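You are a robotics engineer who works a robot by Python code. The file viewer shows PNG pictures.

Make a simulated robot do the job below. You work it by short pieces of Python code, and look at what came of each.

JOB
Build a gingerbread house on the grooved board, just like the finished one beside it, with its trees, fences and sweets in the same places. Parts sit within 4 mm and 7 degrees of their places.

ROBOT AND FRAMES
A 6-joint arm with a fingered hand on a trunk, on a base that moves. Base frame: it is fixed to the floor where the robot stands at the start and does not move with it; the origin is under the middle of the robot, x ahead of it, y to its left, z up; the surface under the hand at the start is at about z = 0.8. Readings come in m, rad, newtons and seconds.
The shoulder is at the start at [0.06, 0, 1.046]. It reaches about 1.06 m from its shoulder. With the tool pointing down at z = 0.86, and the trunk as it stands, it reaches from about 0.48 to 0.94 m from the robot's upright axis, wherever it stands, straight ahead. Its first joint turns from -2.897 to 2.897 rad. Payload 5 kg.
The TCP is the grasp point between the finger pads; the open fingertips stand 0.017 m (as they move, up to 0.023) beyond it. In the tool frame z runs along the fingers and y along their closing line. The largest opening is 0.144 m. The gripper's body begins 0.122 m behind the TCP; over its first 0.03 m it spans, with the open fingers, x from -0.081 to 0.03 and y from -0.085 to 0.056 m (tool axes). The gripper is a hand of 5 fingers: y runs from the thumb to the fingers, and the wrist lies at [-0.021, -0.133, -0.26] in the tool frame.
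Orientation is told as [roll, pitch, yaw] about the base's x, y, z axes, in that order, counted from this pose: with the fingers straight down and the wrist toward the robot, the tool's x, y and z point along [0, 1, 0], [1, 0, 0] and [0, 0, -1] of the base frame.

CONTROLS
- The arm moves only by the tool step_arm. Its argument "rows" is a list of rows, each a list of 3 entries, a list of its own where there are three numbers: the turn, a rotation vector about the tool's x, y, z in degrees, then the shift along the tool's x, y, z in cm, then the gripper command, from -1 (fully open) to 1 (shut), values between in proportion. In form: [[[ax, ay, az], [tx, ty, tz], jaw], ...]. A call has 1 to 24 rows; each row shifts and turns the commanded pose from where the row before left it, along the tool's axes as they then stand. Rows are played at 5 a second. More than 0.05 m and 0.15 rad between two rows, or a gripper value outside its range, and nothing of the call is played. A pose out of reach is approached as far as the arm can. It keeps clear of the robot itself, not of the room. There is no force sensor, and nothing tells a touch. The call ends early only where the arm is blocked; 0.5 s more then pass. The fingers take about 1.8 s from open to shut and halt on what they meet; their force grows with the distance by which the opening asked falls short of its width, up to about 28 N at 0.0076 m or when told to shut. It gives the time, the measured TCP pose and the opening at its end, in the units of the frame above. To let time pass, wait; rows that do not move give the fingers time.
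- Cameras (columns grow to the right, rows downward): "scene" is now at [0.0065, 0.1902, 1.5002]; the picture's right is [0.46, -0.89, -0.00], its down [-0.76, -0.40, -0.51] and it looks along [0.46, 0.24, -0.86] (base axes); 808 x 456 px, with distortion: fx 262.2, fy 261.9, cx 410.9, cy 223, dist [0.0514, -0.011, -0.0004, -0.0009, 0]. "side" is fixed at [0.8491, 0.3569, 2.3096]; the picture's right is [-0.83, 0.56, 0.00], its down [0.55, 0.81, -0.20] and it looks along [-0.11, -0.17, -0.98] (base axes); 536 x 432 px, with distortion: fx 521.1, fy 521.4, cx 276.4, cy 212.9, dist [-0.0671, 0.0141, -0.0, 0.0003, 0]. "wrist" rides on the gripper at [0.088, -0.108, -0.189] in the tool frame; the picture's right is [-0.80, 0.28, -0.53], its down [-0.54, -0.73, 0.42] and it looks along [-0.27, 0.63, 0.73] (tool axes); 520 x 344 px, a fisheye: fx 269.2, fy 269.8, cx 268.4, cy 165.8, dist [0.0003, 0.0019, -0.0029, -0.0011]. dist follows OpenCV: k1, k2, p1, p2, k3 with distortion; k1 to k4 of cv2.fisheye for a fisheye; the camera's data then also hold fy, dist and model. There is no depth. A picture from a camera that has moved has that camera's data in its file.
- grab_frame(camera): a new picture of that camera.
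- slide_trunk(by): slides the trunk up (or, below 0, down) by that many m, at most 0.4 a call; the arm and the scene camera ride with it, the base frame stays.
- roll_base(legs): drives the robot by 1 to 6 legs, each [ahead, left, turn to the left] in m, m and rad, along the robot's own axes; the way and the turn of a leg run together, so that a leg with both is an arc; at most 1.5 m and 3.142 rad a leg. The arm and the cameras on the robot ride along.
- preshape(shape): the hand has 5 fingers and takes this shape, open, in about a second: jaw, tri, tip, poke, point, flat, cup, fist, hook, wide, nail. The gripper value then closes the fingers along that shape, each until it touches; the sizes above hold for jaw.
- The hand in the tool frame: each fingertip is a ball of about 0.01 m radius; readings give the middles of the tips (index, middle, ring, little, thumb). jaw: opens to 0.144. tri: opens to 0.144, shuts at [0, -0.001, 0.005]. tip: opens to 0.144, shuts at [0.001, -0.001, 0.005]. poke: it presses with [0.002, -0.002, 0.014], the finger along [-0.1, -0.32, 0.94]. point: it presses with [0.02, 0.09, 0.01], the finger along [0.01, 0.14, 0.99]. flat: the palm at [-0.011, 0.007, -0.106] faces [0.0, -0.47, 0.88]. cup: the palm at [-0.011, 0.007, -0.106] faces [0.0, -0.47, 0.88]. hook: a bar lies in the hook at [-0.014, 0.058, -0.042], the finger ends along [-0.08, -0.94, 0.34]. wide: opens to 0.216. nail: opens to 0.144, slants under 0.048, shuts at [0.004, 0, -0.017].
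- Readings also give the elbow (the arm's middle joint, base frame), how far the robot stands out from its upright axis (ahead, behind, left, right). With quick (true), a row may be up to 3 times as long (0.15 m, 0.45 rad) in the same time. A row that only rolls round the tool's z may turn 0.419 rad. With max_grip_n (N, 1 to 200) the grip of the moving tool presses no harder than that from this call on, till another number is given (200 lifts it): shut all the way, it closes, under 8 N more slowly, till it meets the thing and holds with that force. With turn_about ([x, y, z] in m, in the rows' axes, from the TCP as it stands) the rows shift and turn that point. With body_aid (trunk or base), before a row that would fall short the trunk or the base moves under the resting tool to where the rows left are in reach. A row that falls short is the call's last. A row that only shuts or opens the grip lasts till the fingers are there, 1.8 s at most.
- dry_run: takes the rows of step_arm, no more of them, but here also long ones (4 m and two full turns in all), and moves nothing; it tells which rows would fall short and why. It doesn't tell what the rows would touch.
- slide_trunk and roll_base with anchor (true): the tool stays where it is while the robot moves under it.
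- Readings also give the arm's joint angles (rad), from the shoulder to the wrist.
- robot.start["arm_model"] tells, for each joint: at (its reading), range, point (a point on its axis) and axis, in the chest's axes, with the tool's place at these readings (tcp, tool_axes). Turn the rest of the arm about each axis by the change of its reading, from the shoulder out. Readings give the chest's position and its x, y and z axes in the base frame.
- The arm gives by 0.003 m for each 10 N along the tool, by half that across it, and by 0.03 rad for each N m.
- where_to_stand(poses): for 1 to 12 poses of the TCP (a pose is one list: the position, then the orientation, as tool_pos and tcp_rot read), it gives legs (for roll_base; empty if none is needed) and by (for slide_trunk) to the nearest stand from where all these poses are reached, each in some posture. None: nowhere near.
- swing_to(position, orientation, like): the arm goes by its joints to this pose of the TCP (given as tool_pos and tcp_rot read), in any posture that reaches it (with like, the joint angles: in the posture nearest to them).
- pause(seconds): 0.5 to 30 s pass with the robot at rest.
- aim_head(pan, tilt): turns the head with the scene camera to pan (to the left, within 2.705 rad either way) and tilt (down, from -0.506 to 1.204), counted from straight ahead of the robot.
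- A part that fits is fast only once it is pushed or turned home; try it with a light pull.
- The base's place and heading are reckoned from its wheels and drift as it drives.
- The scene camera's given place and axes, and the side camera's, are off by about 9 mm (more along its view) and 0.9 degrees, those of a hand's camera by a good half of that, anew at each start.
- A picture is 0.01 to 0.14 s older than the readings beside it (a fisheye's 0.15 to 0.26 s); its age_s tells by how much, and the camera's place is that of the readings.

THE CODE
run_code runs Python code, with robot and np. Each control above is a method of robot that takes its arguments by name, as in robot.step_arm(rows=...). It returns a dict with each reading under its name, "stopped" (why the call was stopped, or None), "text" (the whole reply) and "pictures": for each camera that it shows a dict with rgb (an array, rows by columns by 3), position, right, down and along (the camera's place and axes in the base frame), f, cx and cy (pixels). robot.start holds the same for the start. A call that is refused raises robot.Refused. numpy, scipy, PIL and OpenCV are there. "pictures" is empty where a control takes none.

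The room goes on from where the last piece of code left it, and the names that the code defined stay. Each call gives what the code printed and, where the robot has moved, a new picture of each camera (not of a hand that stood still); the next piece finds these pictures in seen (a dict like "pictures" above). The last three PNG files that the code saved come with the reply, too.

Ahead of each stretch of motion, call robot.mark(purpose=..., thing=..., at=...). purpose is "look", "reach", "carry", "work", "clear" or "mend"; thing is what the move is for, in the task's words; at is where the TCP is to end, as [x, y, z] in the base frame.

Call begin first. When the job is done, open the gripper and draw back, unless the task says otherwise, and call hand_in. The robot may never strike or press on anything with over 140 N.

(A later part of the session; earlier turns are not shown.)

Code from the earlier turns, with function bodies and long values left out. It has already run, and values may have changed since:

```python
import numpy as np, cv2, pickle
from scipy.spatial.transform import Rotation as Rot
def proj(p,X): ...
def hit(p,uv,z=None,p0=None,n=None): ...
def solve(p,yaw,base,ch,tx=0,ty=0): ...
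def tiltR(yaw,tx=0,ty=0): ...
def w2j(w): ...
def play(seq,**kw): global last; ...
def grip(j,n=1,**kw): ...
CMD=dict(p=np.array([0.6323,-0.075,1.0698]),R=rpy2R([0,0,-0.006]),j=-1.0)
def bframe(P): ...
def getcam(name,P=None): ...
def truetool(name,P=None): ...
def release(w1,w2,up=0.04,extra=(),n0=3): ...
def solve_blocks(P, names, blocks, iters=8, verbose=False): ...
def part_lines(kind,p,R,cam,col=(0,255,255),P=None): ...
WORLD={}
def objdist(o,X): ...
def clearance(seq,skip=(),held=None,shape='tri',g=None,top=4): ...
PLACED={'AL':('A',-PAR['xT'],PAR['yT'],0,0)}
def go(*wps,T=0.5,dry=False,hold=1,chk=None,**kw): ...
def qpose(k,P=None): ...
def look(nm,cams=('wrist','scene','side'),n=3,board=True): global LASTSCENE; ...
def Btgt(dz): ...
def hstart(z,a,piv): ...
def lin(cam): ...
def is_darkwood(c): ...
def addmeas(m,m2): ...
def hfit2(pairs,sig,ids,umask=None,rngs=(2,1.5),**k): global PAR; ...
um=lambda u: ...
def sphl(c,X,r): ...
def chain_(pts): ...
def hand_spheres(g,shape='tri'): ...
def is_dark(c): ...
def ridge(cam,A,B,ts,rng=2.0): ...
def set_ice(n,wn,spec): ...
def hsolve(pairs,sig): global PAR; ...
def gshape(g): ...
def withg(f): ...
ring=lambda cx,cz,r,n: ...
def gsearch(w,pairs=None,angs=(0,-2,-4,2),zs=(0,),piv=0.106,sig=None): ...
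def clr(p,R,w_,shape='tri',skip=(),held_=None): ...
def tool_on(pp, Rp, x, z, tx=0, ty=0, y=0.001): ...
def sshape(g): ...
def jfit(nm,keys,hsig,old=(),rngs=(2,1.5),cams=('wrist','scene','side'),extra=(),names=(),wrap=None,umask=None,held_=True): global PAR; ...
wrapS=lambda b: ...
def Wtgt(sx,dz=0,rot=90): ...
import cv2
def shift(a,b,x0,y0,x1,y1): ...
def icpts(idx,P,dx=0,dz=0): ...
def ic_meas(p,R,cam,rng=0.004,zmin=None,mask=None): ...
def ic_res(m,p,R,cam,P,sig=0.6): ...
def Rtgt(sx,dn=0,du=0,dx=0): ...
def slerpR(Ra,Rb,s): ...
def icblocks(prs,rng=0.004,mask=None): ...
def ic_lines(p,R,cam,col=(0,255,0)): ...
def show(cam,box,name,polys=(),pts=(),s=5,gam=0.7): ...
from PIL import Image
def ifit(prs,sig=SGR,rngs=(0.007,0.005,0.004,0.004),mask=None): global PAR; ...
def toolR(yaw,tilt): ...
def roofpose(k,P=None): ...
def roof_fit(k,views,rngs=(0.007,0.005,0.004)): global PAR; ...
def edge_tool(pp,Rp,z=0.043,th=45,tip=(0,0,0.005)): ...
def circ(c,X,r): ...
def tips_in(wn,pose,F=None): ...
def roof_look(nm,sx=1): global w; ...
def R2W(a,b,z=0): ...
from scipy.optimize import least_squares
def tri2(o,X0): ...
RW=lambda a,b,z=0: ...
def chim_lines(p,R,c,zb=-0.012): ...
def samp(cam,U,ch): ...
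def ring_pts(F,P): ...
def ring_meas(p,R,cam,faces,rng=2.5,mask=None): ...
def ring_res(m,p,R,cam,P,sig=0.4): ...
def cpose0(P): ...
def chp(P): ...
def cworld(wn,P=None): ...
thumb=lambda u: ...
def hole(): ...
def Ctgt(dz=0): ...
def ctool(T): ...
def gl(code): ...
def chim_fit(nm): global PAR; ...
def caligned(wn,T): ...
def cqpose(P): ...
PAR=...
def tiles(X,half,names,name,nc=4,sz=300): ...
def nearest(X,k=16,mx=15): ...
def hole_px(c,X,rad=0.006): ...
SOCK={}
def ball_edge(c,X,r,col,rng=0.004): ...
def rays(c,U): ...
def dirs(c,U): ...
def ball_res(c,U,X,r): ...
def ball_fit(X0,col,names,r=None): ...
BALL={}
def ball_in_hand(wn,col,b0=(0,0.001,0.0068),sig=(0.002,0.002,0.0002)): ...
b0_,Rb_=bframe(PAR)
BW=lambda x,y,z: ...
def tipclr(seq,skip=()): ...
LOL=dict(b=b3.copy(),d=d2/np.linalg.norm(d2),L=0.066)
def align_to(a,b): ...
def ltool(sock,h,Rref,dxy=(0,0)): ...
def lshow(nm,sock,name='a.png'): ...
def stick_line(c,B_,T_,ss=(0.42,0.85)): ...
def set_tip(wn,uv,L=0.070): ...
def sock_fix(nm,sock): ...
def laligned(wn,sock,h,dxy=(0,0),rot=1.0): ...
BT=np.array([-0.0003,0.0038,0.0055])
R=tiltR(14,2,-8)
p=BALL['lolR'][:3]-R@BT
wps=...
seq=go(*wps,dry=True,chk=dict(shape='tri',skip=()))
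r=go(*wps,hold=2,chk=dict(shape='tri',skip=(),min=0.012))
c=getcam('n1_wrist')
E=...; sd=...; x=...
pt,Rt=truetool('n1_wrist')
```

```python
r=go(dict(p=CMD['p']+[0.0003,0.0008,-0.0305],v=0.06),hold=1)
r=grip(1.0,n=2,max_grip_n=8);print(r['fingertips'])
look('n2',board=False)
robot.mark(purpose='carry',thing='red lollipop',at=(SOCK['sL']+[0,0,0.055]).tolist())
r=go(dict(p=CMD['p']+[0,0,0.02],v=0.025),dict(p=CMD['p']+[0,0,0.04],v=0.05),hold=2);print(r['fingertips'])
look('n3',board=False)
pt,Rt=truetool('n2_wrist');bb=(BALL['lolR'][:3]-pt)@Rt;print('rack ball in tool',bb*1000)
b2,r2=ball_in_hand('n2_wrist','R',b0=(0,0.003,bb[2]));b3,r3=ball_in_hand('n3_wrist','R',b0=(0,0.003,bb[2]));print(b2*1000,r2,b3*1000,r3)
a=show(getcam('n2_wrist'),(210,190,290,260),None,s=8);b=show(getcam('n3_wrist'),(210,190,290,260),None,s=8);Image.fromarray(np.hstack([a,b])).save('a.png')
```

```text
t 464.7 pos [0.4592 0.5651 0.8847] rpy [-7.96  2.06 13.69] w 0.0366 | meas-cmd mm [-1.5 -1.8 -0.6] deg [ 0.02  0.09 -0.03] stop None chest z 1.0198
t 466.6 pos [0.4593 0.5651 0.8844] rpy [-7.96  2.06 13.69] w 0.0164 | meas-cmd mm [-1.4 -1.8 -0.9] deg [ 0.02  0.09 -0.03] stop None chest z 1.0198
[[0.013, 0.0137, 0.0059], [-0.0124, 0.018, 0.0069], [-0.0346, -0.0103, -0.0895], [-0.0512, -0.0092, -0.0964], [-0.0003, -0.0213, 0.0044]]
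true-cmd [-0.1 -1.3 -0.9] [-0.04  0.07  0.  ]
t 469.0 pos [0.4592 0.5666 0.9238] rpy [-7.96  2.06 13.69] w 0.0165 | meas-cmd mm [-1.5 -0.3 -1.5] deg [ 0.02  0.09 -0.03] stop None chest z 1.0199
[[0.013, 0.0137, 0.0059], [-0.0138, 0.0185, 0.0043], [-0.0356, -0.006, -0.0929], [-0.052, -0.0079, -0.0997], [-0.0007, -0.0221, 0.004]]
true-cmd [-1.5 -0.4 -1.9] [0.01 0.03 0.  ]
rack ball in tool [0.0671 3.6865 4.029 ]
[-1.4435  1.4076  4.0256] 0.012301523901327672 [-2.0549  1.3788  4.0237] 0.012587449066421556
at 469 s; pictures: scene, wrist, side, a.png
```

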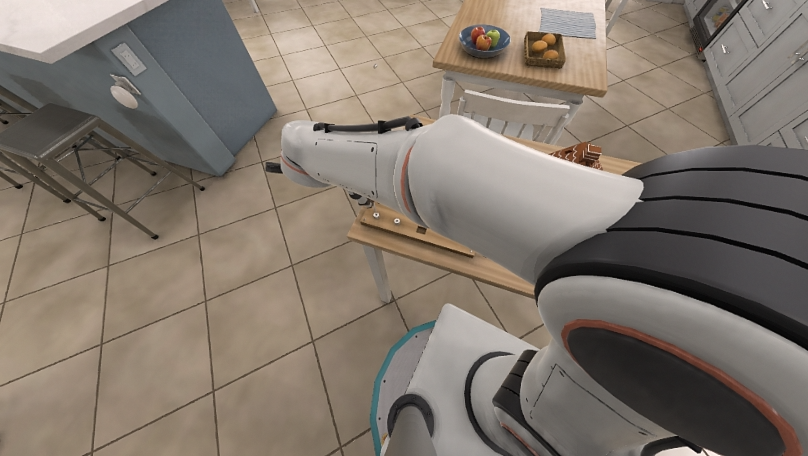

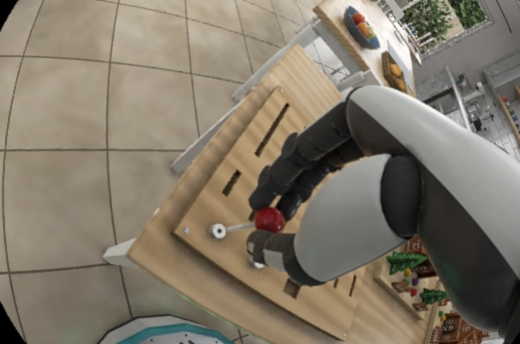

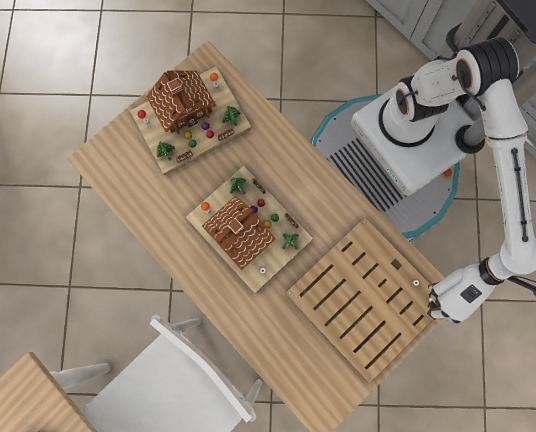

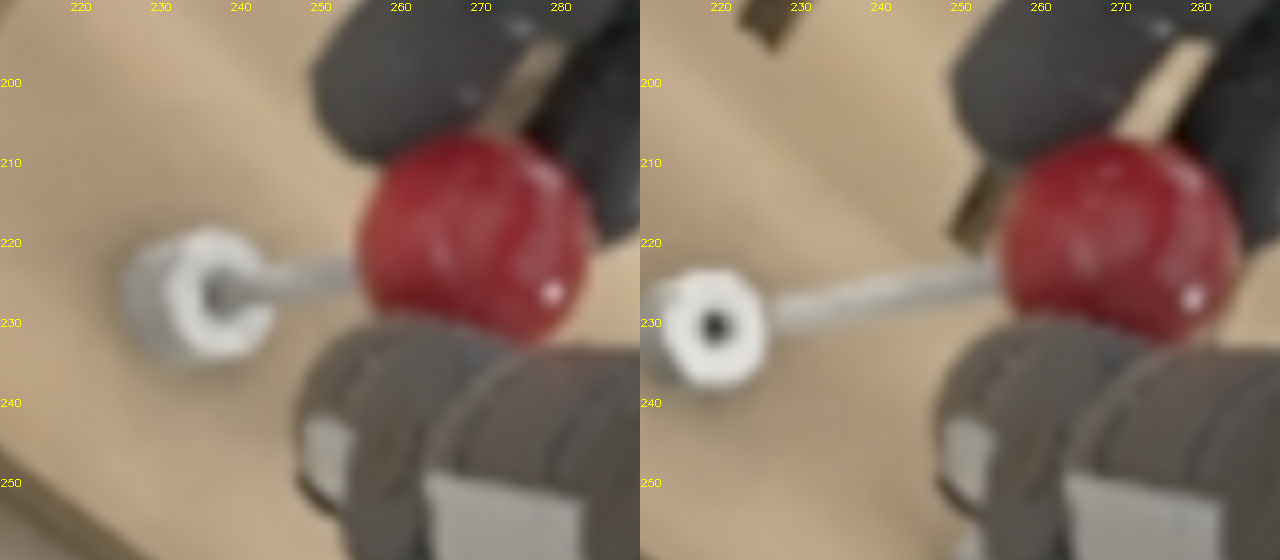

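```python
LOL['b']=b3.copy();set_tip('n3_wrist',(227.8,229.3));WORLD.pop('lolR',None)
ph,Rh=ltool('sL',0.009,CMD['R']);print(np.degrees(Rot.from_matrix(Rh@CMD['R'].T).as_rotvec()),clr(*ltool('sL',-0.0205,CMD['R']),0.036,'tri',('sL',)))
wps=[dict(p=CMD['p']+[0.03,-0.025,0.03],v=0.12),dict(p=np.array([0.68,0.37,0.972]),R=Rh,v=0.2),dict(p=ph+[-0.004,0.012,0.03],v=0.16),dict(p=ph,v=0.05)]
seq=go(*wps,dry=True,chk=dict(shape='tri',skip=()))
X=np.array([s[0]+s[1]@(LOL['b']+LOL['d']*d) for s in seq for d in (0.03,0.05,0.07)]);tc=sorted([(round(float(objdist(o,X).min()*1000),1),k) for k,o in WORLD.items() if k!='sL'])[:3];print(tc)
assert tc[0][0]>15
r=go(*wps,hold=2,chk=dict(shape='tri',skip=(),min=0.01));print(r['fingertips'])
look('n4',board=True);print(ball_in_hand('n4_wrist','R',b0=(0,0.003,bb[2])));sock_fix('n4','sL');lshow('n4','sL')
```

```text
tip in tool [ 8.4  4.8 73.2]
[-0.7864  0.6432  0.    ] (np.float64(17.7), 'RL', [-13, 27, 5])
clear: [('RL', np.float64(29.0), 20.0, [-13.0, 12.0, 5.0]), ('GB', np.float64(38.8), 20.0, [-13.0, 12.0, 5.0]), ('SL', np.float64(47.2), 20.0, [-13.0, 12.0, 5.0]), ('chimP', np.float64(49.8), 19.5, [-59.0, -3.0, -67.0])]
{'n': 20, 'err': np.float64(0.0), 'sv': np.float64(0.063), 'dq': np.float64(0.1), 'q': array([-0.23,  0.25,  0.  ,  1.85, -0.39,  0.52, -0.  ])}
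[(35.5, 'RL'), (54.3, 'GB'), (65.3, 'SL')]
clear: [('RL', np.float64(29.0), 20.0, [-13.0, 12.0, 5.0]), ('GB', np.float64(38.8), 20.0, [-13.0, 12.0, 5.0]), ('SL', np.float64(47.2), 20.0, [-13.0, 12.0, 5.0]), ('chimP', np.float64(49.8), 19.5, [-59.0, -3.0, -67.0])]
t 474.2 pos [0.8076 0.2218 0.9143] rpy [-8.42  2.58 13.98] w 0.0165 | meas-cmd mm [-0.4 -2.5  0.6] deg [ 0.24 -0.16  0.28] stop None chest z 1.0191
[[0.013, 0.0137, 0.0059], [-0.0138, 0.0185, 0.0043], [-0.0356, -0.006, -0.0929], [-0.052, -0.0079, -0.0997], [0.0002, -0.0213, 0.0043]]
board [761.8  94. ] 7.88 sd [array([0.2]), array([0.24]), array([1.29])] {'n4_wrist': (134, np.float64(0.07)), 'n4_scene': (110, np.float64(0.16)), 'n4_side': (117, np.float64(0.06))}
true-cmd [-0.1 -1.1  0.7] [ 0.25 -0.17  0.2 ]
(array([-0.0022,  0.0016,  0.004 ]), np.float64(0.01259001619869606))
hole px [223.15 230.1 ] model [222.76 229.82]
tip-socket (board axes) [ 0.8 -0.   9.7] lean [ 0.2 -0.2]
at 474 s; pictures: scene, wrist, side, a.png
```

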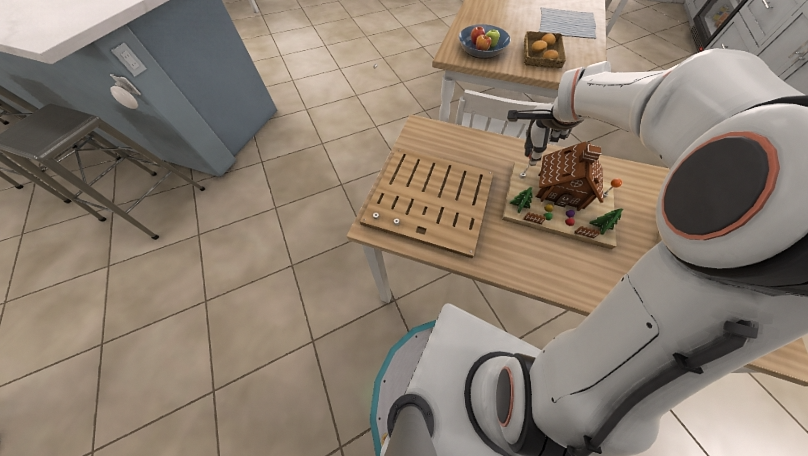

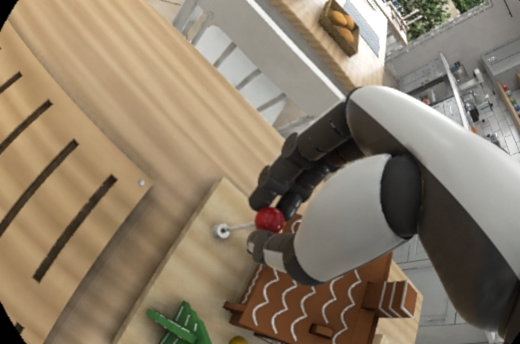

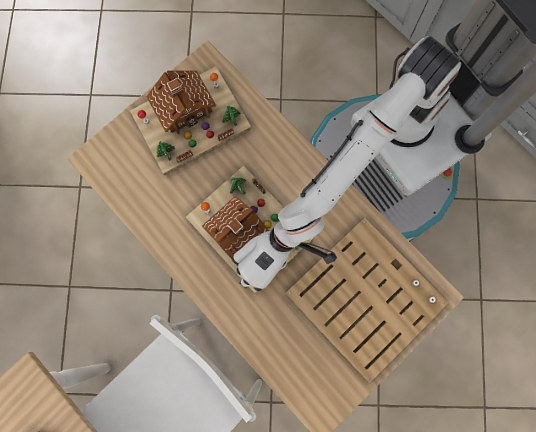

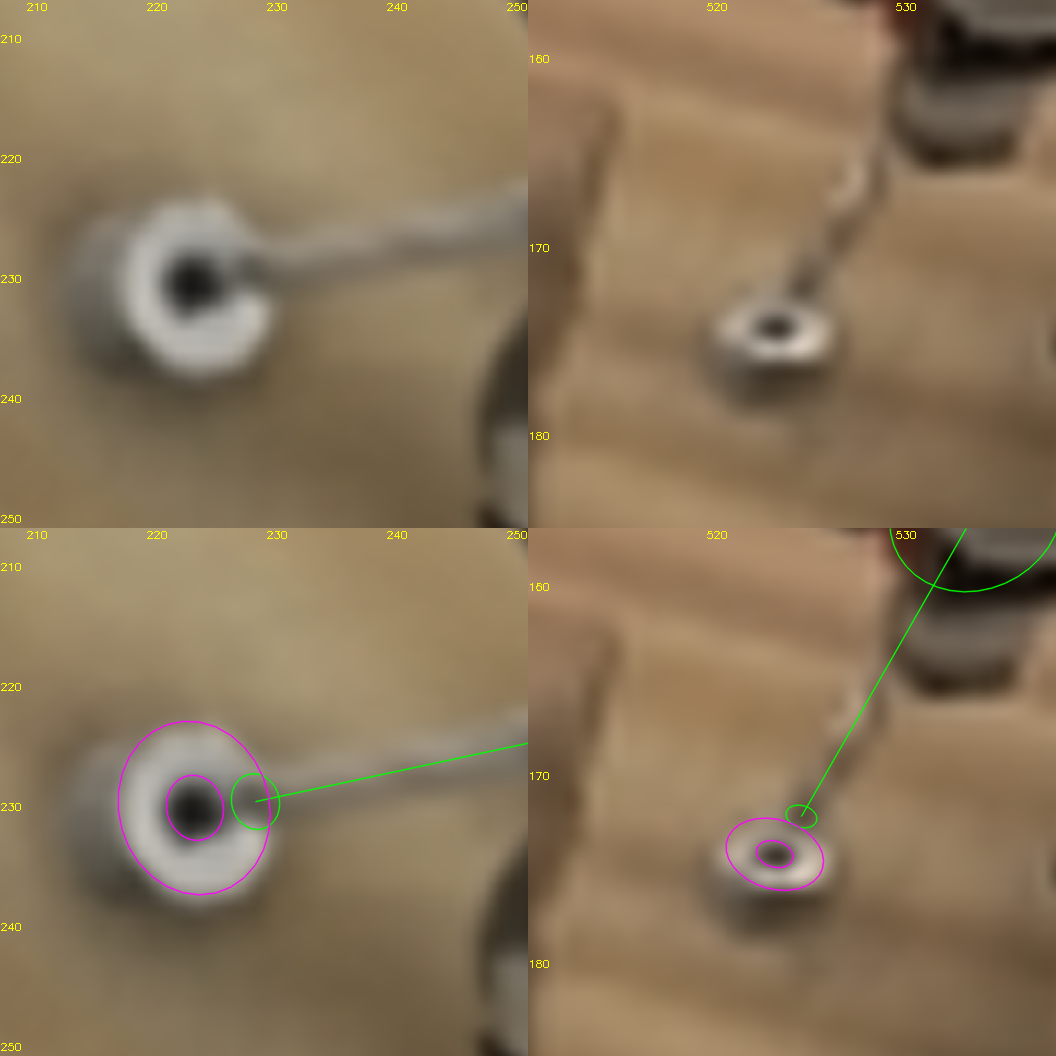

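```python
pt,Rt=truetool('n4_wrist');B_=pt+Rt@LOL['b'];T_=B_+Rt@LOL['d']*LOL['L'];o=stick_line(getcam('n4_wrist'),B_,T_,(0.36,0.85));print(o[:,3].round(1),np.polyfit(o[:,4],o[:,3],1).round(2))
LOL['b']=ball_in_hand('n4_wrist','R',b0=(0,0.003,bb[2]))[0];set_tip('n4_wrist',(227.1,228.6))
p1,R1=laligned('n4_wrist','sL',0.003,rot=0);print((p1-CMD['p'])*1000)
r=go(dict(p=p1,R=R1,v=0.015),hold=2);print(r['fingertips'])
look('n5',board=True);print(ball_in_hand('n5_wrist','R',b0=(0,0.003,bb[2])));lshow('n5','sL')
```

```text
[ 0.1 -0.  -0.1  0.   0.1  0.3  0.6  0.3  0.3  0.5  0.6  0.6] [ 1.46 -0.61]
tip in tool [ 9.5  5.  73. ]
[-0.0636 -0.3112 -6.7115]
t 475.6 pos [0.8075 0.2245 0.9066] rpy [-8.54  2.75 13.92] w 0.0147 | meas-cmd mm [-0.5  0.6 -0.4] deg [ 0.09 -0.02  0.22] stop None chest z 1.0191
[[0.0123, 0.0137, 0.0058], [-0.0138, 0.0185, 0.0043], [-0.0356, -0.006, -0.0929], [-0.052, -0.0079, -0.0997], [-0.0008, -0.0224, 0.0043]]
board [761.7  94.3] 7.95 sd [array([0.21]), array([0.24]), array([1.31])] {'n5_wrist': (142, np.float64(0.05)), 'n5_scene': (103, np.float64(0.16)), 'n5_side': (115, np.float64(0.06))}
true-cmd [-0.2  0.4  0.2] [ 0.11 -0.09  0.24]
(array([-0.0025,  0.0015,  0.004 ]), np.float64(0.012398629390080882))
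tip-socket (board axes) [-1.4 -0.   2.6] lean [1.1 0. ]
at 476 s; pictures: scene, wrist, side, a.png
```

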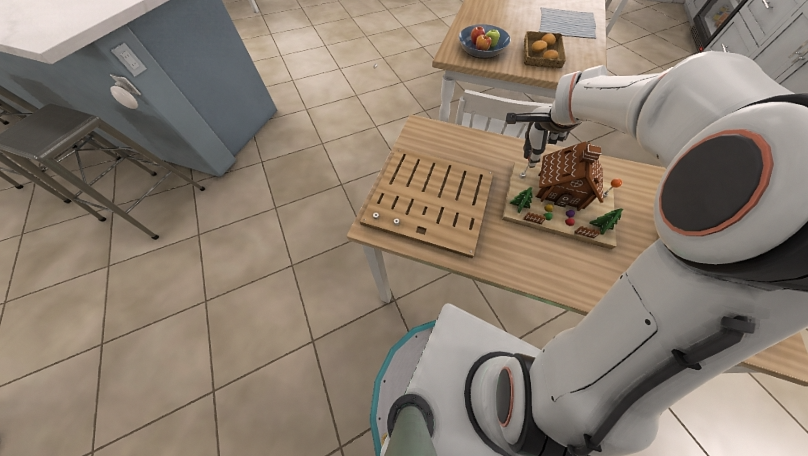

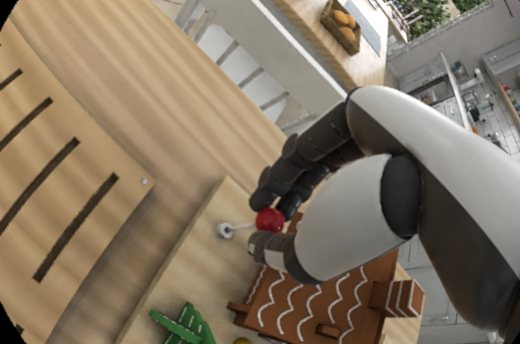

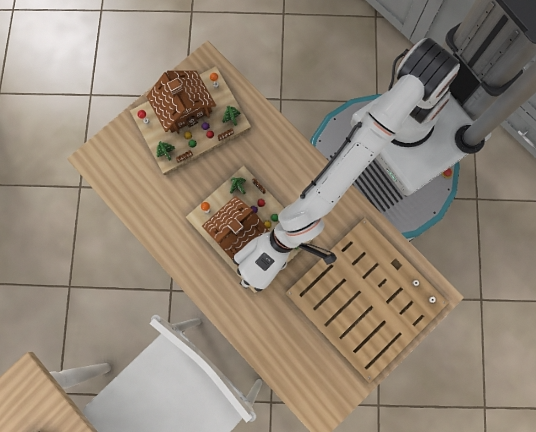

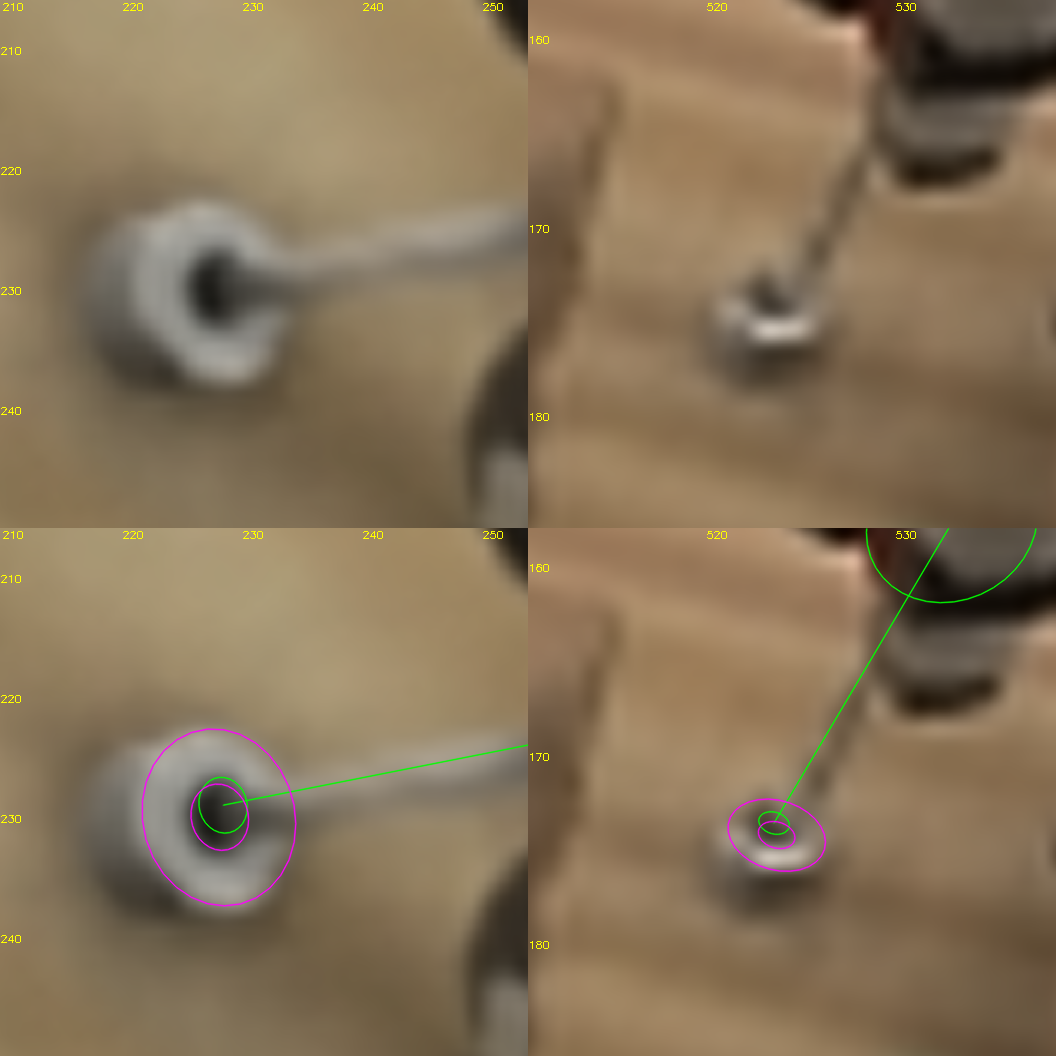

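```python
for nm in ('n4','n5'):
    pt,Rt=truetool(nm+'_wrist');B_=pt+Rt@LOL['b'];T_=B_+Rt@LOL['d']*LOL['L'];c=getcam(nm+'_wrist');o=stick_line(c,B_,T_,(0.33,0.78));print(nm,o[:,3].round(1),np.polyfit(o[:,4],o[:,3],1).round(2),'y at x=227:',np.polyval(np.polyfit(o[:,0],o[:,1],1),227).round(2))
    g=np.asarray(c['rgb']).astype(int)[224:236,220:238,1];print('   ',' '.join('%3d'%x for x in range(220,238)))
    for i,row in enumerate(g): print(224+i,' '.join('%3d'%x for x in row))
    print('socket',proj(c,SOCK['sL'][None]).round(2),'up 2.6',proj(c,(SOCK['sL']+[0,0,0.0026])[None]).round(2),'dx',(proj(c,(SOCK['sL']+Rb_[:,0]*0.001)[None])-proj(c,SOCK['sL'][None])).round(2),'dy',(proj(c,(SOCK['sL']+Rb_[:,1]*0.001)[None])-proj(c,SOCK['sL'][None])).round(2))
```

```text
n4 [-0.2 -0.4 -0.5 -0.6 -0.5 -0.4 -0.2  0.  -0.2 -0.3 -0.2 -0.2] [ 0.6  -0.64] y at x=227: 228.74
    220 221 222 223 224 225 226 227 228 229 230 231 232 233 234 235 236 237
224 163 173 173 172 179 176 156 140 136 138 140 142 145 147 149 153 154 156
225 177 184 181 179 182 179 167 150 135 134 137 141 146 151 154 156 157 156
226 182 182 178 175 175 173 170 161 149 141 143 145 151 156 159 160 159 156
227 183 169 157 155 158 162 160 157 155 150 152 154 155 154 154 153 153 151
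228 173 139 110 108 121 142 139 124 125 136 142 146 145 141 139 136 135 136
229 152 100  63  63  87 118 120 107 106 116 123 126 127 127 128 127 128 130
230 135  76  42  42  64  97 115 115 108 109 112 115 118 122 126 130 133 136
231 145  89  51  51  68 103 137 152 141 124 116 117 121 126 131 137 140 143
232 168 123  85  95 116 140 169 189 181 147 125 121 126 130 135 139 141 144
233 187 159 137 152 170 178 187 197 190 148 122 119 124 128 134 136 139 142
234 192 186 181 185 184 185 189 191 178 135 115 117 122 128 132 134 136 140
235 184 190 190 190 188 188 187 178 148 118 110 114 120 125 132 133 136 137
socket [[222.76 229.82]] up 2.6 [[223.94 229.56]] dx [[0.67 0.54]] dy [[ 0.43 -0.72]]
n5 [-1.2 -0.9 -0.8 -0.8 -0.8 -0.6 -0.5 -0.7 -0.6 -0.6 -0.5] [ 1.36 -1.52] y at x=227: 228.88
    220 221 222 223 224 225 226 227 228 229 230 231 232 233 234 235 236 237
224 149 160 171 176 173 177 176 172 168 163 154 144 140 141 146 148 150 152
225 152 170 181 177 173 171 170 168 170 173 164 152 143 141 147 150 154 157
226 150 166 175 171 169 155 142 140 153 172 173 162 152 148 152 156 160 164
227 152 164 166 164 157 123  96  94 119 154 164 162 160 157 159 158 158 158
228 153 163 162 156 133  83  58  74  97 118 130 138 144 146 148 145 142 142
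229 154 163 160 152 115  62  45  67  84  95 103 110 117 122 127 127 130 133
230 150 163 160 152 116  63  41  59  75  84  92  98 103 107 114 120 126 133
231 143 159 160 157 130  77  44  57  79  95 107 113 113 110 115 123 132 137
232 130 148 158 161 147 108  77  78  99 121 134 137 130 119 119 127 134 137
233 111 128 148 160 160 144 127 120 128 142 147 140 125 115 118 125 130 133
234  93 103 126 150 161 161 161 158 155 153 149 133 113 109 116 122 127 130
235  83  85  97 122 150 167 173 172 170 163 154 132 108 106 112 118 124 128
socket [[226.83 229.6 ]] up 2.6 [[228.06 229.34]] dx [[0.68 0.55]] dy [[ 0.43 -0.74]]
at 476 s; pictures: none, as the robot has not moved
```

```python
p0=CMD['p'].copy();dxy=Rb_@[0.0003,-0.0006,0]
r=go(dict(p=p0+dxy+[0,0,-0.0015],v=0.008),dict(p=p0+dxy+[0,0,-0.008],v=0.012),hold=2);print(r['fingertips'])
look('n6',board=True);print(ball_in_hand('n6_wrist','R',b0=(0,0.003,bb[2])));lshow('n6','sL')
```

```text
t 477.5 pos [0.8065 0.2245 0.8985] rpy [-8.54  2.75 13.92] w 0.0149 | meas-cmd mm [-0.9  0.9 -0.5] deg [ 0.09 -0.02  0.22] stop None chest z 1.0191
[[0.013, 0.014, 0.0059], [-0.0138, 0.0185, 0.0043], [-0.0356, -0.006, -0.0929], [-0.052, -0.0079, -0.0997], [-0.0003, -0.0218, 0.004]]
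board [761.7  94.1] 7.92 sd [array([0.2]), array([0.24]), array([1.29])] {'n6_wrist': (137, np.float64(0.08)), 'n6_scene': (95, np.float64(0.14)), 'n6_side': (118, np.float64(0.06))}
true-cmd [-0.4  0.7  0. ] [ 0.08 -0.04  0.23]
(array([-0.002 ,  0.0014,  0.004 ]), np.float64(0.01222436826682887))
tip-socket (board axes) [-1.4 -0.8 -5.7] lean [1.  0.1]
at 478 s; pictures: scene, wrist, side, a.png
```

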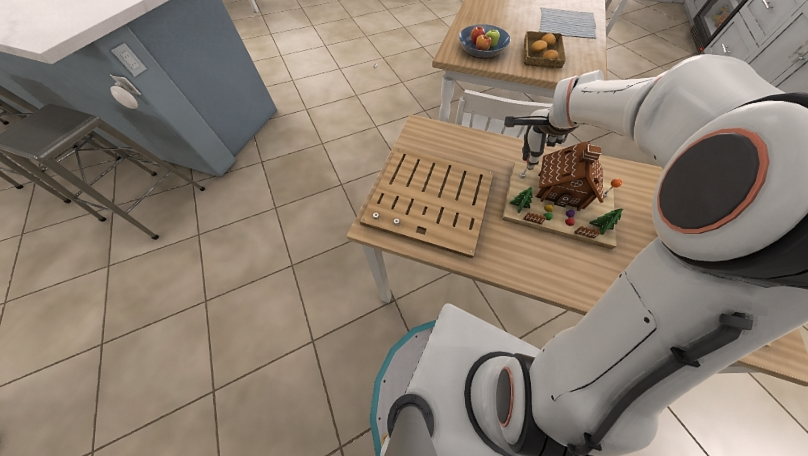

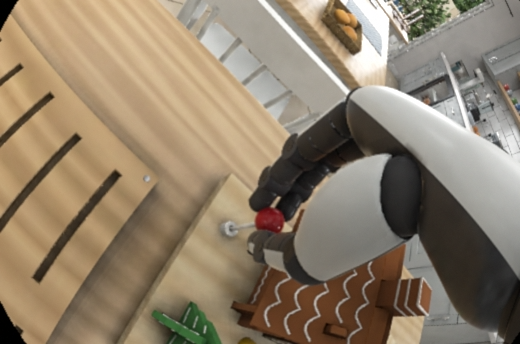

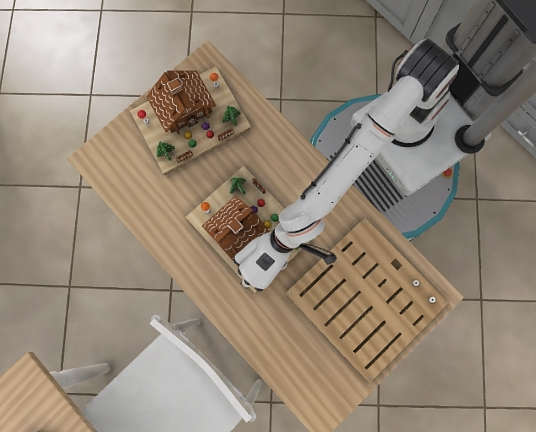

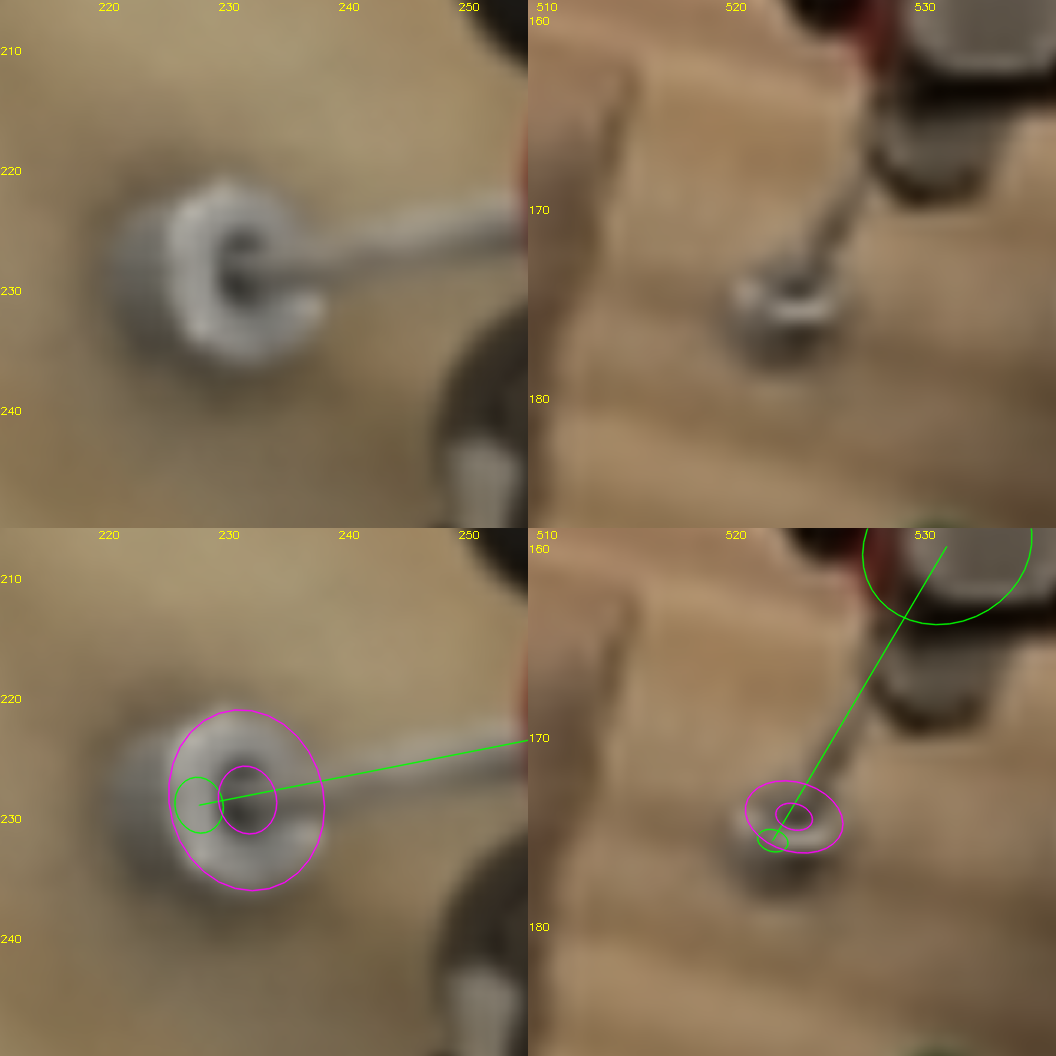

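```python
r=go(dict(p=CMD['p']+[0.0003,0,-0.0137],v=0.02),hold=1,chk=dict(shape='tri',skip=('sL',),min=0.004));print(r['fingertips'])
pf=np.array([0.70,0.33,1.06]);p0=CMD['p'].copy()
robot.mark(purpose='clear',thing='red lollipop',at=pf.tolist())
seq=release(0.018,0.037,up=0.06,n0=3,extra=[dict(p=p0+[-0.04,0.05,0.13],j=w2j(0.07),v=0.18),dict(p=pf,R=tiltR(-10,8,-8),j=-1,v=0.18)]);d=clearance(seq,shape='tri');assert d>0.005
r=play(seq)
look('z1',board=True)
for k,col,s in (('O','O','sR'),('R','R','sL')):
    x,E,sd=ball_fit(SOCK[s]+[0,0,0.05],col,['z1_wrist','z1_scene','z1_side'],r=0.0124);print(k,'ball on board',((x[:3]-b0_)@Rb_*1000).round(1),E,round(sd,2))
show(getcam('z1_scene'),(490,125,640,260),'a.png',s=7,gam=0.8)
show(getcam('z1_side'),(120,55,325,300),'b.png',s=4.5,gam=0.8);
```

```text
clear: [('RL', np.float64(15.5), 5.5, [-13.0, 12.0, 5.0]), ('GB', np.float64(23.8), 6.0, [-67.0, 25.0, -65.0]), ('SL', np.float64(45.3), 5.5, [-13.0, 12.0, 5.0]), ('chimP', np.float64(49.1), 0.0, [-59.0, -3.0, -67.0])]
t 479.0 pos [0.8073 0.2229 0.8845] rpy [-8.54  2.75 14.04] w 0.015 | meas-cmd mm [-0.4 -0.7 -0.8] deg [ 0.09 -0.02  0.34] stop None chest z 1.0191
[[0.013, 0.014, 0.0059], [-0.0138, 0.0185, 0.0043], [-0.0356, -0.006, -0.0929], [-0.052, -0.0079, -0.0997], [-0.0003, -0.0218, 0.004]]
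{'n': 16, 'err': np.float64(0.0), 'sv': np.float64(0.055), 'dq': np.float64(0.12), 'q': array([-0.58,  0.1 ,  0.  ,  1.64, -0.86,  1.35,  0.47])}
clear: [('RL', np.float64(15.8), 0.0, [-13.0, 15.0, 5.0]), ('GB', np.float64(23.8), 0.0, [-67.0, 25.0, -65.0]), ('sL', np.float64(35.9), 0.0, [12.0, 15.0, 5.0]), ('GF', np.float64(43.2), 2.5, [0.0, -36.0, -6.0])]
t 484.1 pos [0.6981 0.3288 1.06  ] rpy [ -7.96   7.51 -10.94] w 0.1351 | meas-cmd mm [-1.9 -1.2  0. ] deg [ 0.03 -0.43  0.16] stop None chest z 1.0191
board [761.8  94.1] 7.89 sd [array([0.17]), array([0.2]), array([1.28])] {'z1_wrist': (116, np.float64(0.11)), 'z1_scene': (98, np.float64(0.13)), 'z1_side': (179, np.float64(0.06))}
true-cmd [-0.7 -0.6 -0.3] [-0.03 -0.45  0.28]
O ball on board [119.   64.   61.9] {'z1_scene': 33, 'z1_side': 36} 0.05
R ball on board [-117.7   63.8   62.5] {'z1_wrist': 28, 'z1_scene': 25, 'z1_side': 28} 0.1
at 489 s; pictures: scene, wrist, side, a.png, b.png
```

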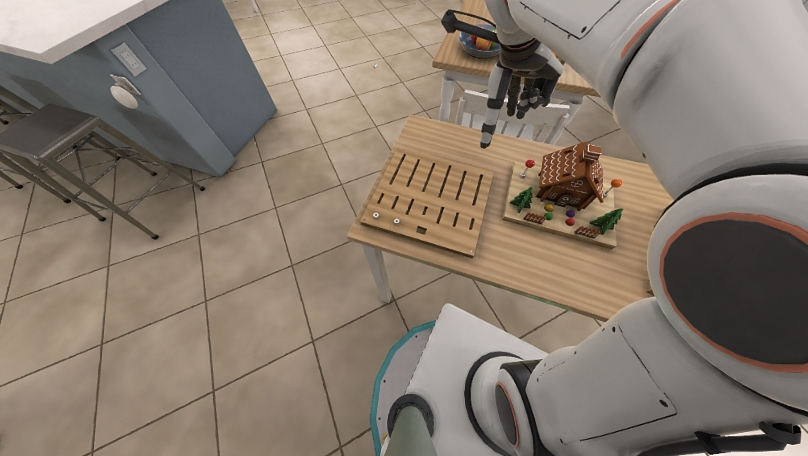

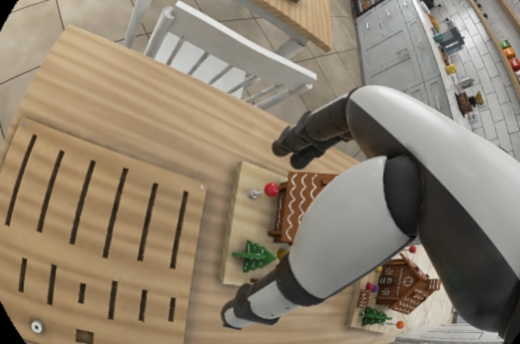

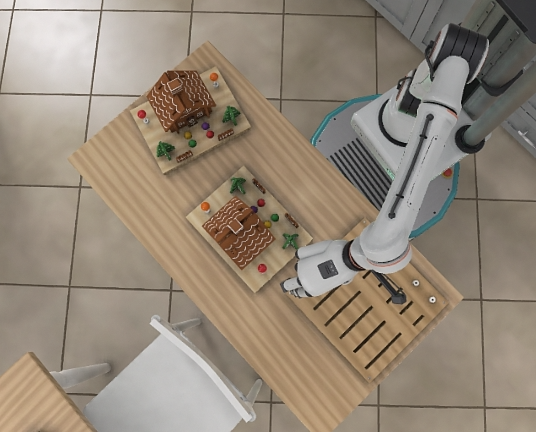

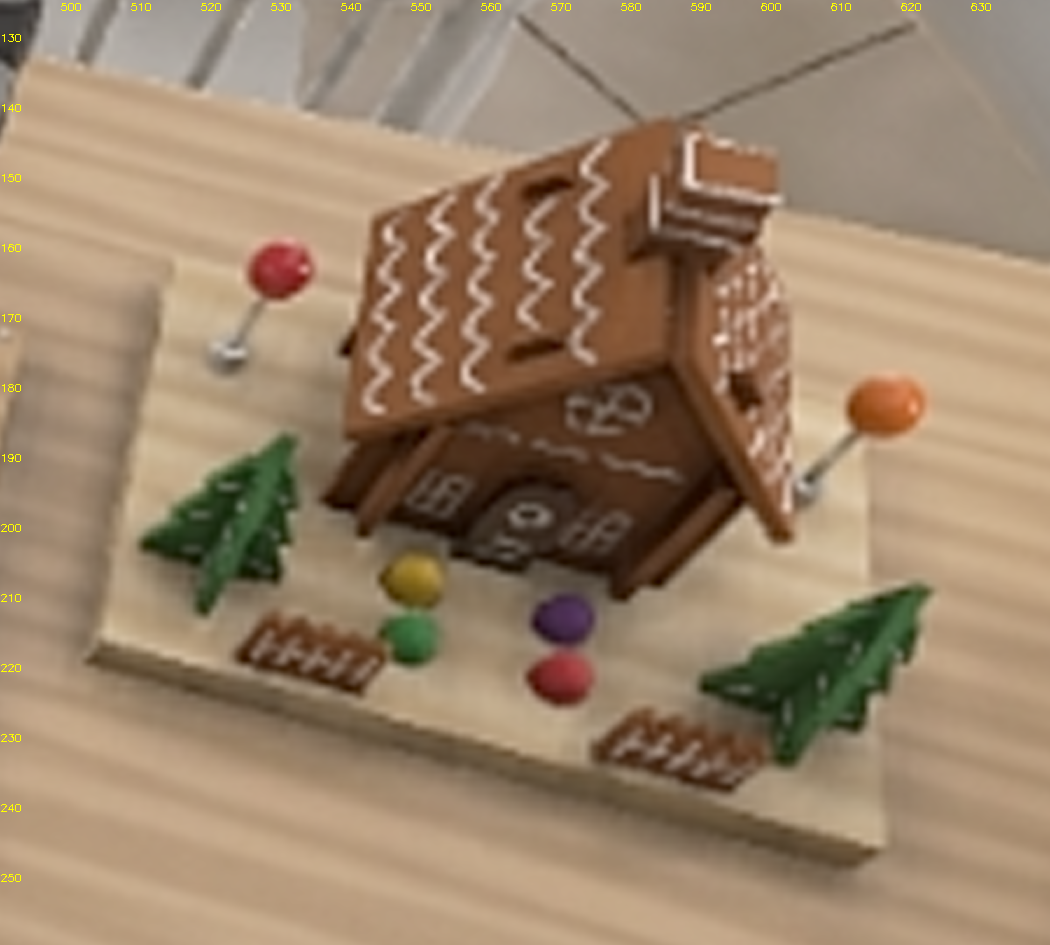

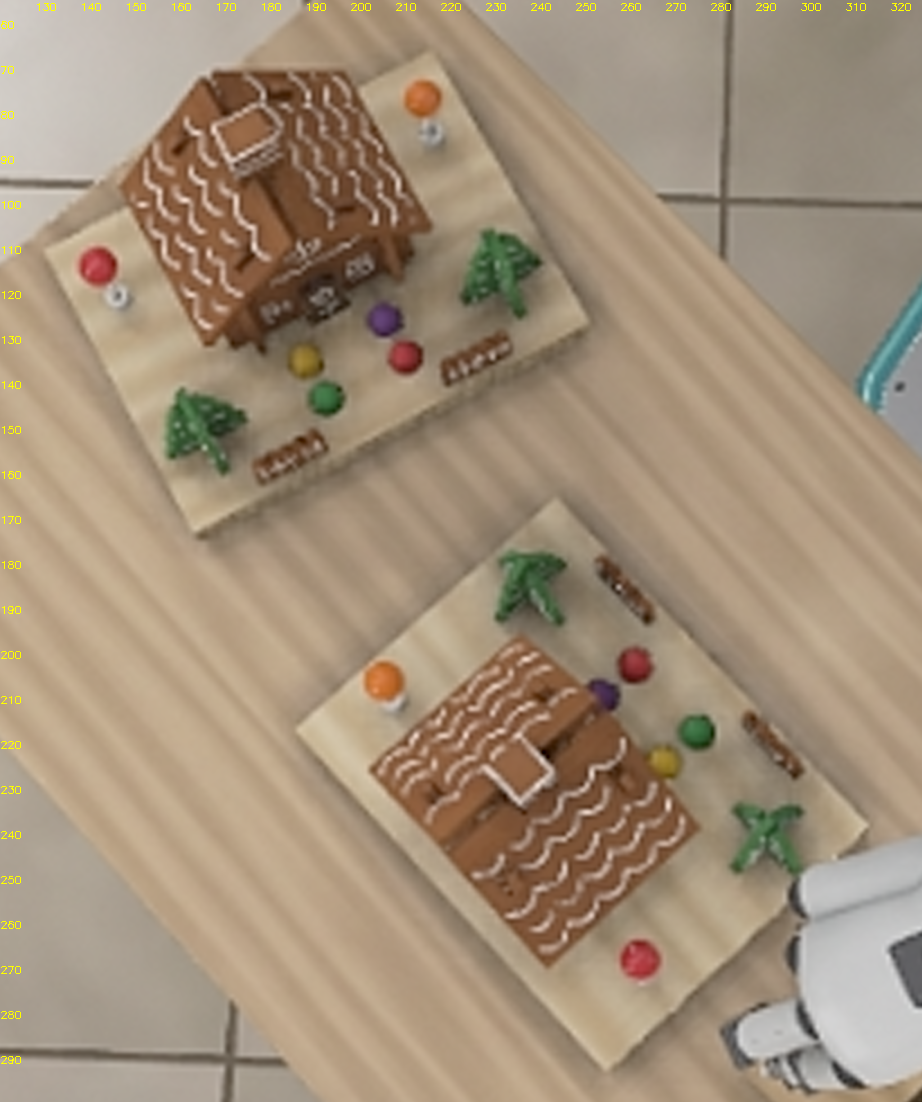

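```python
b0_,Rb_=bframe(PAR);t=np.linspace(0,2*np.pi,30);ring=np.c_[np.cos(t),np.sin(t),0*t];ims=[]
for s,col in (('sL','R'),('sR','O')):
  for v,h in (('z1_wrist',22),('z1_scene',14),('z1_side',9)):
    c=getcam(v);Bn=SOCK[s]+[0,0,0.0497];u=np.round(proj(c,((Bn+SOCK[s])/2+[0,0,0.004])[None])[0])
    ims.append(cv2.resize(show(c,(u[0]-h,u[1]-h,u[0]+h,u[1]+h),None,[(circ(c,Bn,0.012),(0,255,0)),(proj(c,SOCK[s]+0.008*ring),(255,0,255)),(proj(c,np.array([Bn,SOCK[s]])),(0,255,0))],s=200/h,gam=1),(400,400)))
    E=ball_edge(c,Bn,0.0123,col,0.006)
    if len(E)>8:
        D=dirs(c,E);dv=Bn-c['position'];dv/=np.linalg.norm(dv)
        f=lambda x:np.r_[np.linalg.norm(np.cross(D,Bn+Rb_@[x[0],x[1],0]-c['position']),axis=1)-x[2]]/0.0005
        x=least_squares(f,[0,0,0.0123],loss='soft_l1',x_scale=0.001).x;print(s,v,len(E),'offset at nominal height',(x*1000).round(1))
Image.fromarray(np.vstack([np.hstack(ims[:3]),np.hstack(ims[3:])])).save('a.png')
```

```text
sL z1_wrist 32 offset at nominal height [ 3.3 -0.7 12.2]
sL z1_scene 36 offset at nominal height [ 1.7 -0.7 11.5]
sL z1_side 36 offset at nominal height [ 2.1 -0.9 11.9]
sR z1_scene 36 offset at nominal height [-0.6 -0.1 12. ]
sR z1_side 36 offset at nominal height [-0.9 -1.4 12.1]
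at 489 s; pictures: a.png
```

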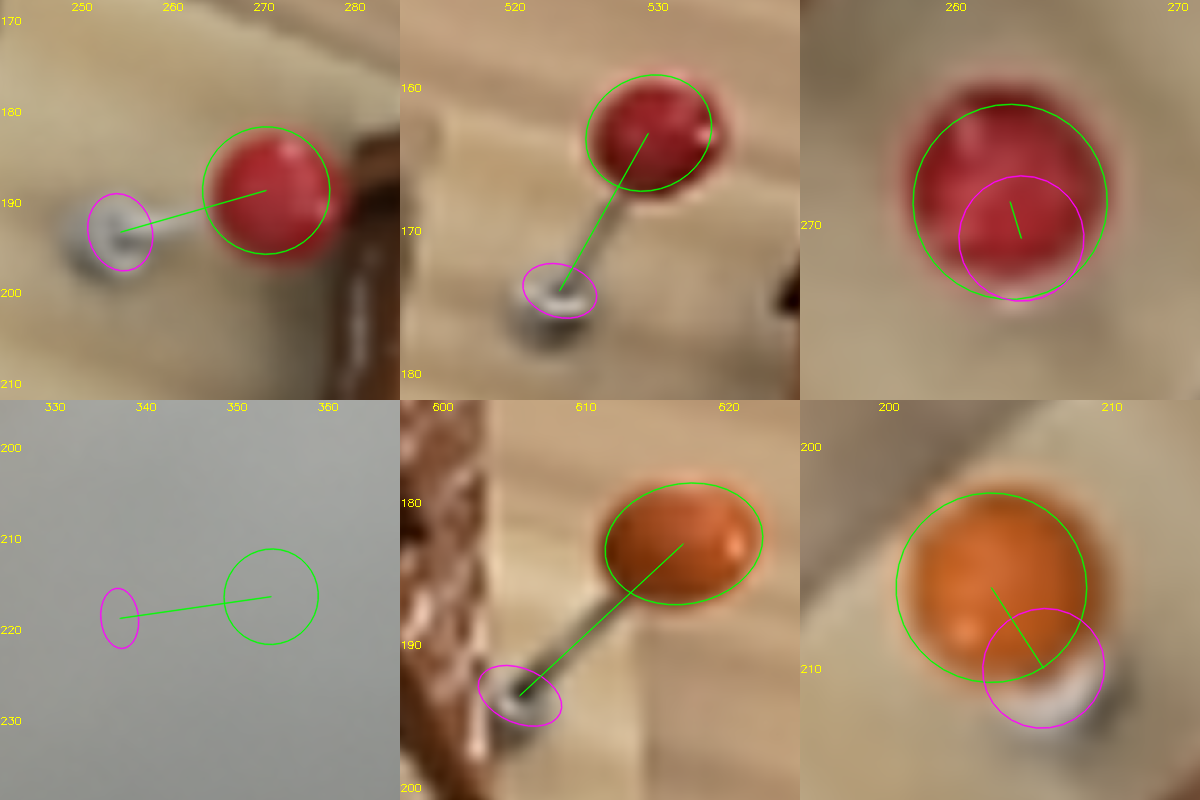

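```python
c=getcam('z1_side');zs=SOCK['sL'][2]
A=np.ravel(hit(c,(145.6,119.9),z=zs));Bq=np.ravel(hit(c,(215.2,83.4),z=zs));print(np.linalg.norm(A-Bq))
ex=(Bq-A)/np.linalg.norm(Bq-A);Rm0=np.c_[ex,np.cross([0,0,1],ex),[0,0,1]];m0=(A+Bq)/2-Rm0@[0,0.0651,0.0112]
PAR['mp']=np.zeros(4)
def toM(p,R,P=None):
    q=(P or PAR)['mp'];Rm=Rot.from_rotvec([0,0,q[3]]).as_matrix()@Rm0;return m0+q[:3]+Rm@(Rb_.T@(p-b0_)),Rm@Rb_.T@R
vs=['z1_side','u6_wrist','z1_wrist','u6_scene','t1_scene']
for rng in (0.007,0.005,0.004):
    M={(k,v):ic_meas(*toM(*roofpose(k)),getcam(v),rng=rng) for k in 'LR' for v in vs};M={k:m for k,m in M.items() if len(m)>40}
    PAR=solve_blocks(PAR,['mp'],[(['mp'],lambda P,k=k,v=v:ic_res(M[k,v],*toM(*roofpose(k),P),getcam(v,P),P),1.0) for k,v in M])
print('model offset from socket-based pose',(PAR['mp'][:3]*1000).round(1),np.degrees(PAR['mp'][3]).round(2),{k:(len(m),ic_res(m,*toM(*roofpose(k[0])),getcam(k[1]),PAR,1).std().round(2)) for k,m in M.items()})
def overlay(c):
    L=[]
    for k in ('AL','BL','AR','BR','FL','FR','D'): L+=[(np.array(l[0]),(0,255,255)) for l in part_lines(PLACED[k][0],*toM(*qpose(k)),c)][:1]
    for k in 'LR': L+=[(np.array(l[0]),(255,255,0)) for l in part_lines('Rf',*toM(*roofpose(k)),c)][:1]
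    p,R=toM(*cqpose(PAR));L.append((proj(c,np.array([(-.015,-.013,.0515),(.015,-.013,.0515),(.015,.013,.0515),(-.015,.013,.0515),(-.015,-.013,.0515)])@R.T+p),(0,255,0)))
    for s in SOCK: L.append((circ(c,toM(SOCK[s]+[0,0,0.0497],np.eye(3))[0],0.012),(0,255,0)))
    return L
c=getcam('z1_side');show(c,(125,60,255,178),'a.png',overlay(c),s=8,gam=0.8)
c=getcam('u6_wrist');show(c,(370,0,520,130),'b.png',overlay(c),s=7,gam=0.8)
c=getcam('z1_wrist');show(c,(345,235,450,340),'c.png',overlay(c),s=9,gam=0.8);
```

```text
0.23957541905553545
model offset from socket-based pose [0.4 0.7 0.7] -0.29 {('L', 'z1_side'): (254, np.float64(0.24)), ('L', 'u6_wrist'): (237, np.float64(0.29)), ('R', 'z1_side'): (263, np.float64(0.21)), ('R', 'u6_wrist'): (61, np.float64(0.29)), ('R', 'z1_wrist'): (232, np.float64(0.24)), ('R', 'u6_scene'): (65, np.float64(0.33)), ('R', 't1_scene'): (275, np.float64(0.33))}
at 489 s; pictures: a.png, b.png, c.png
```

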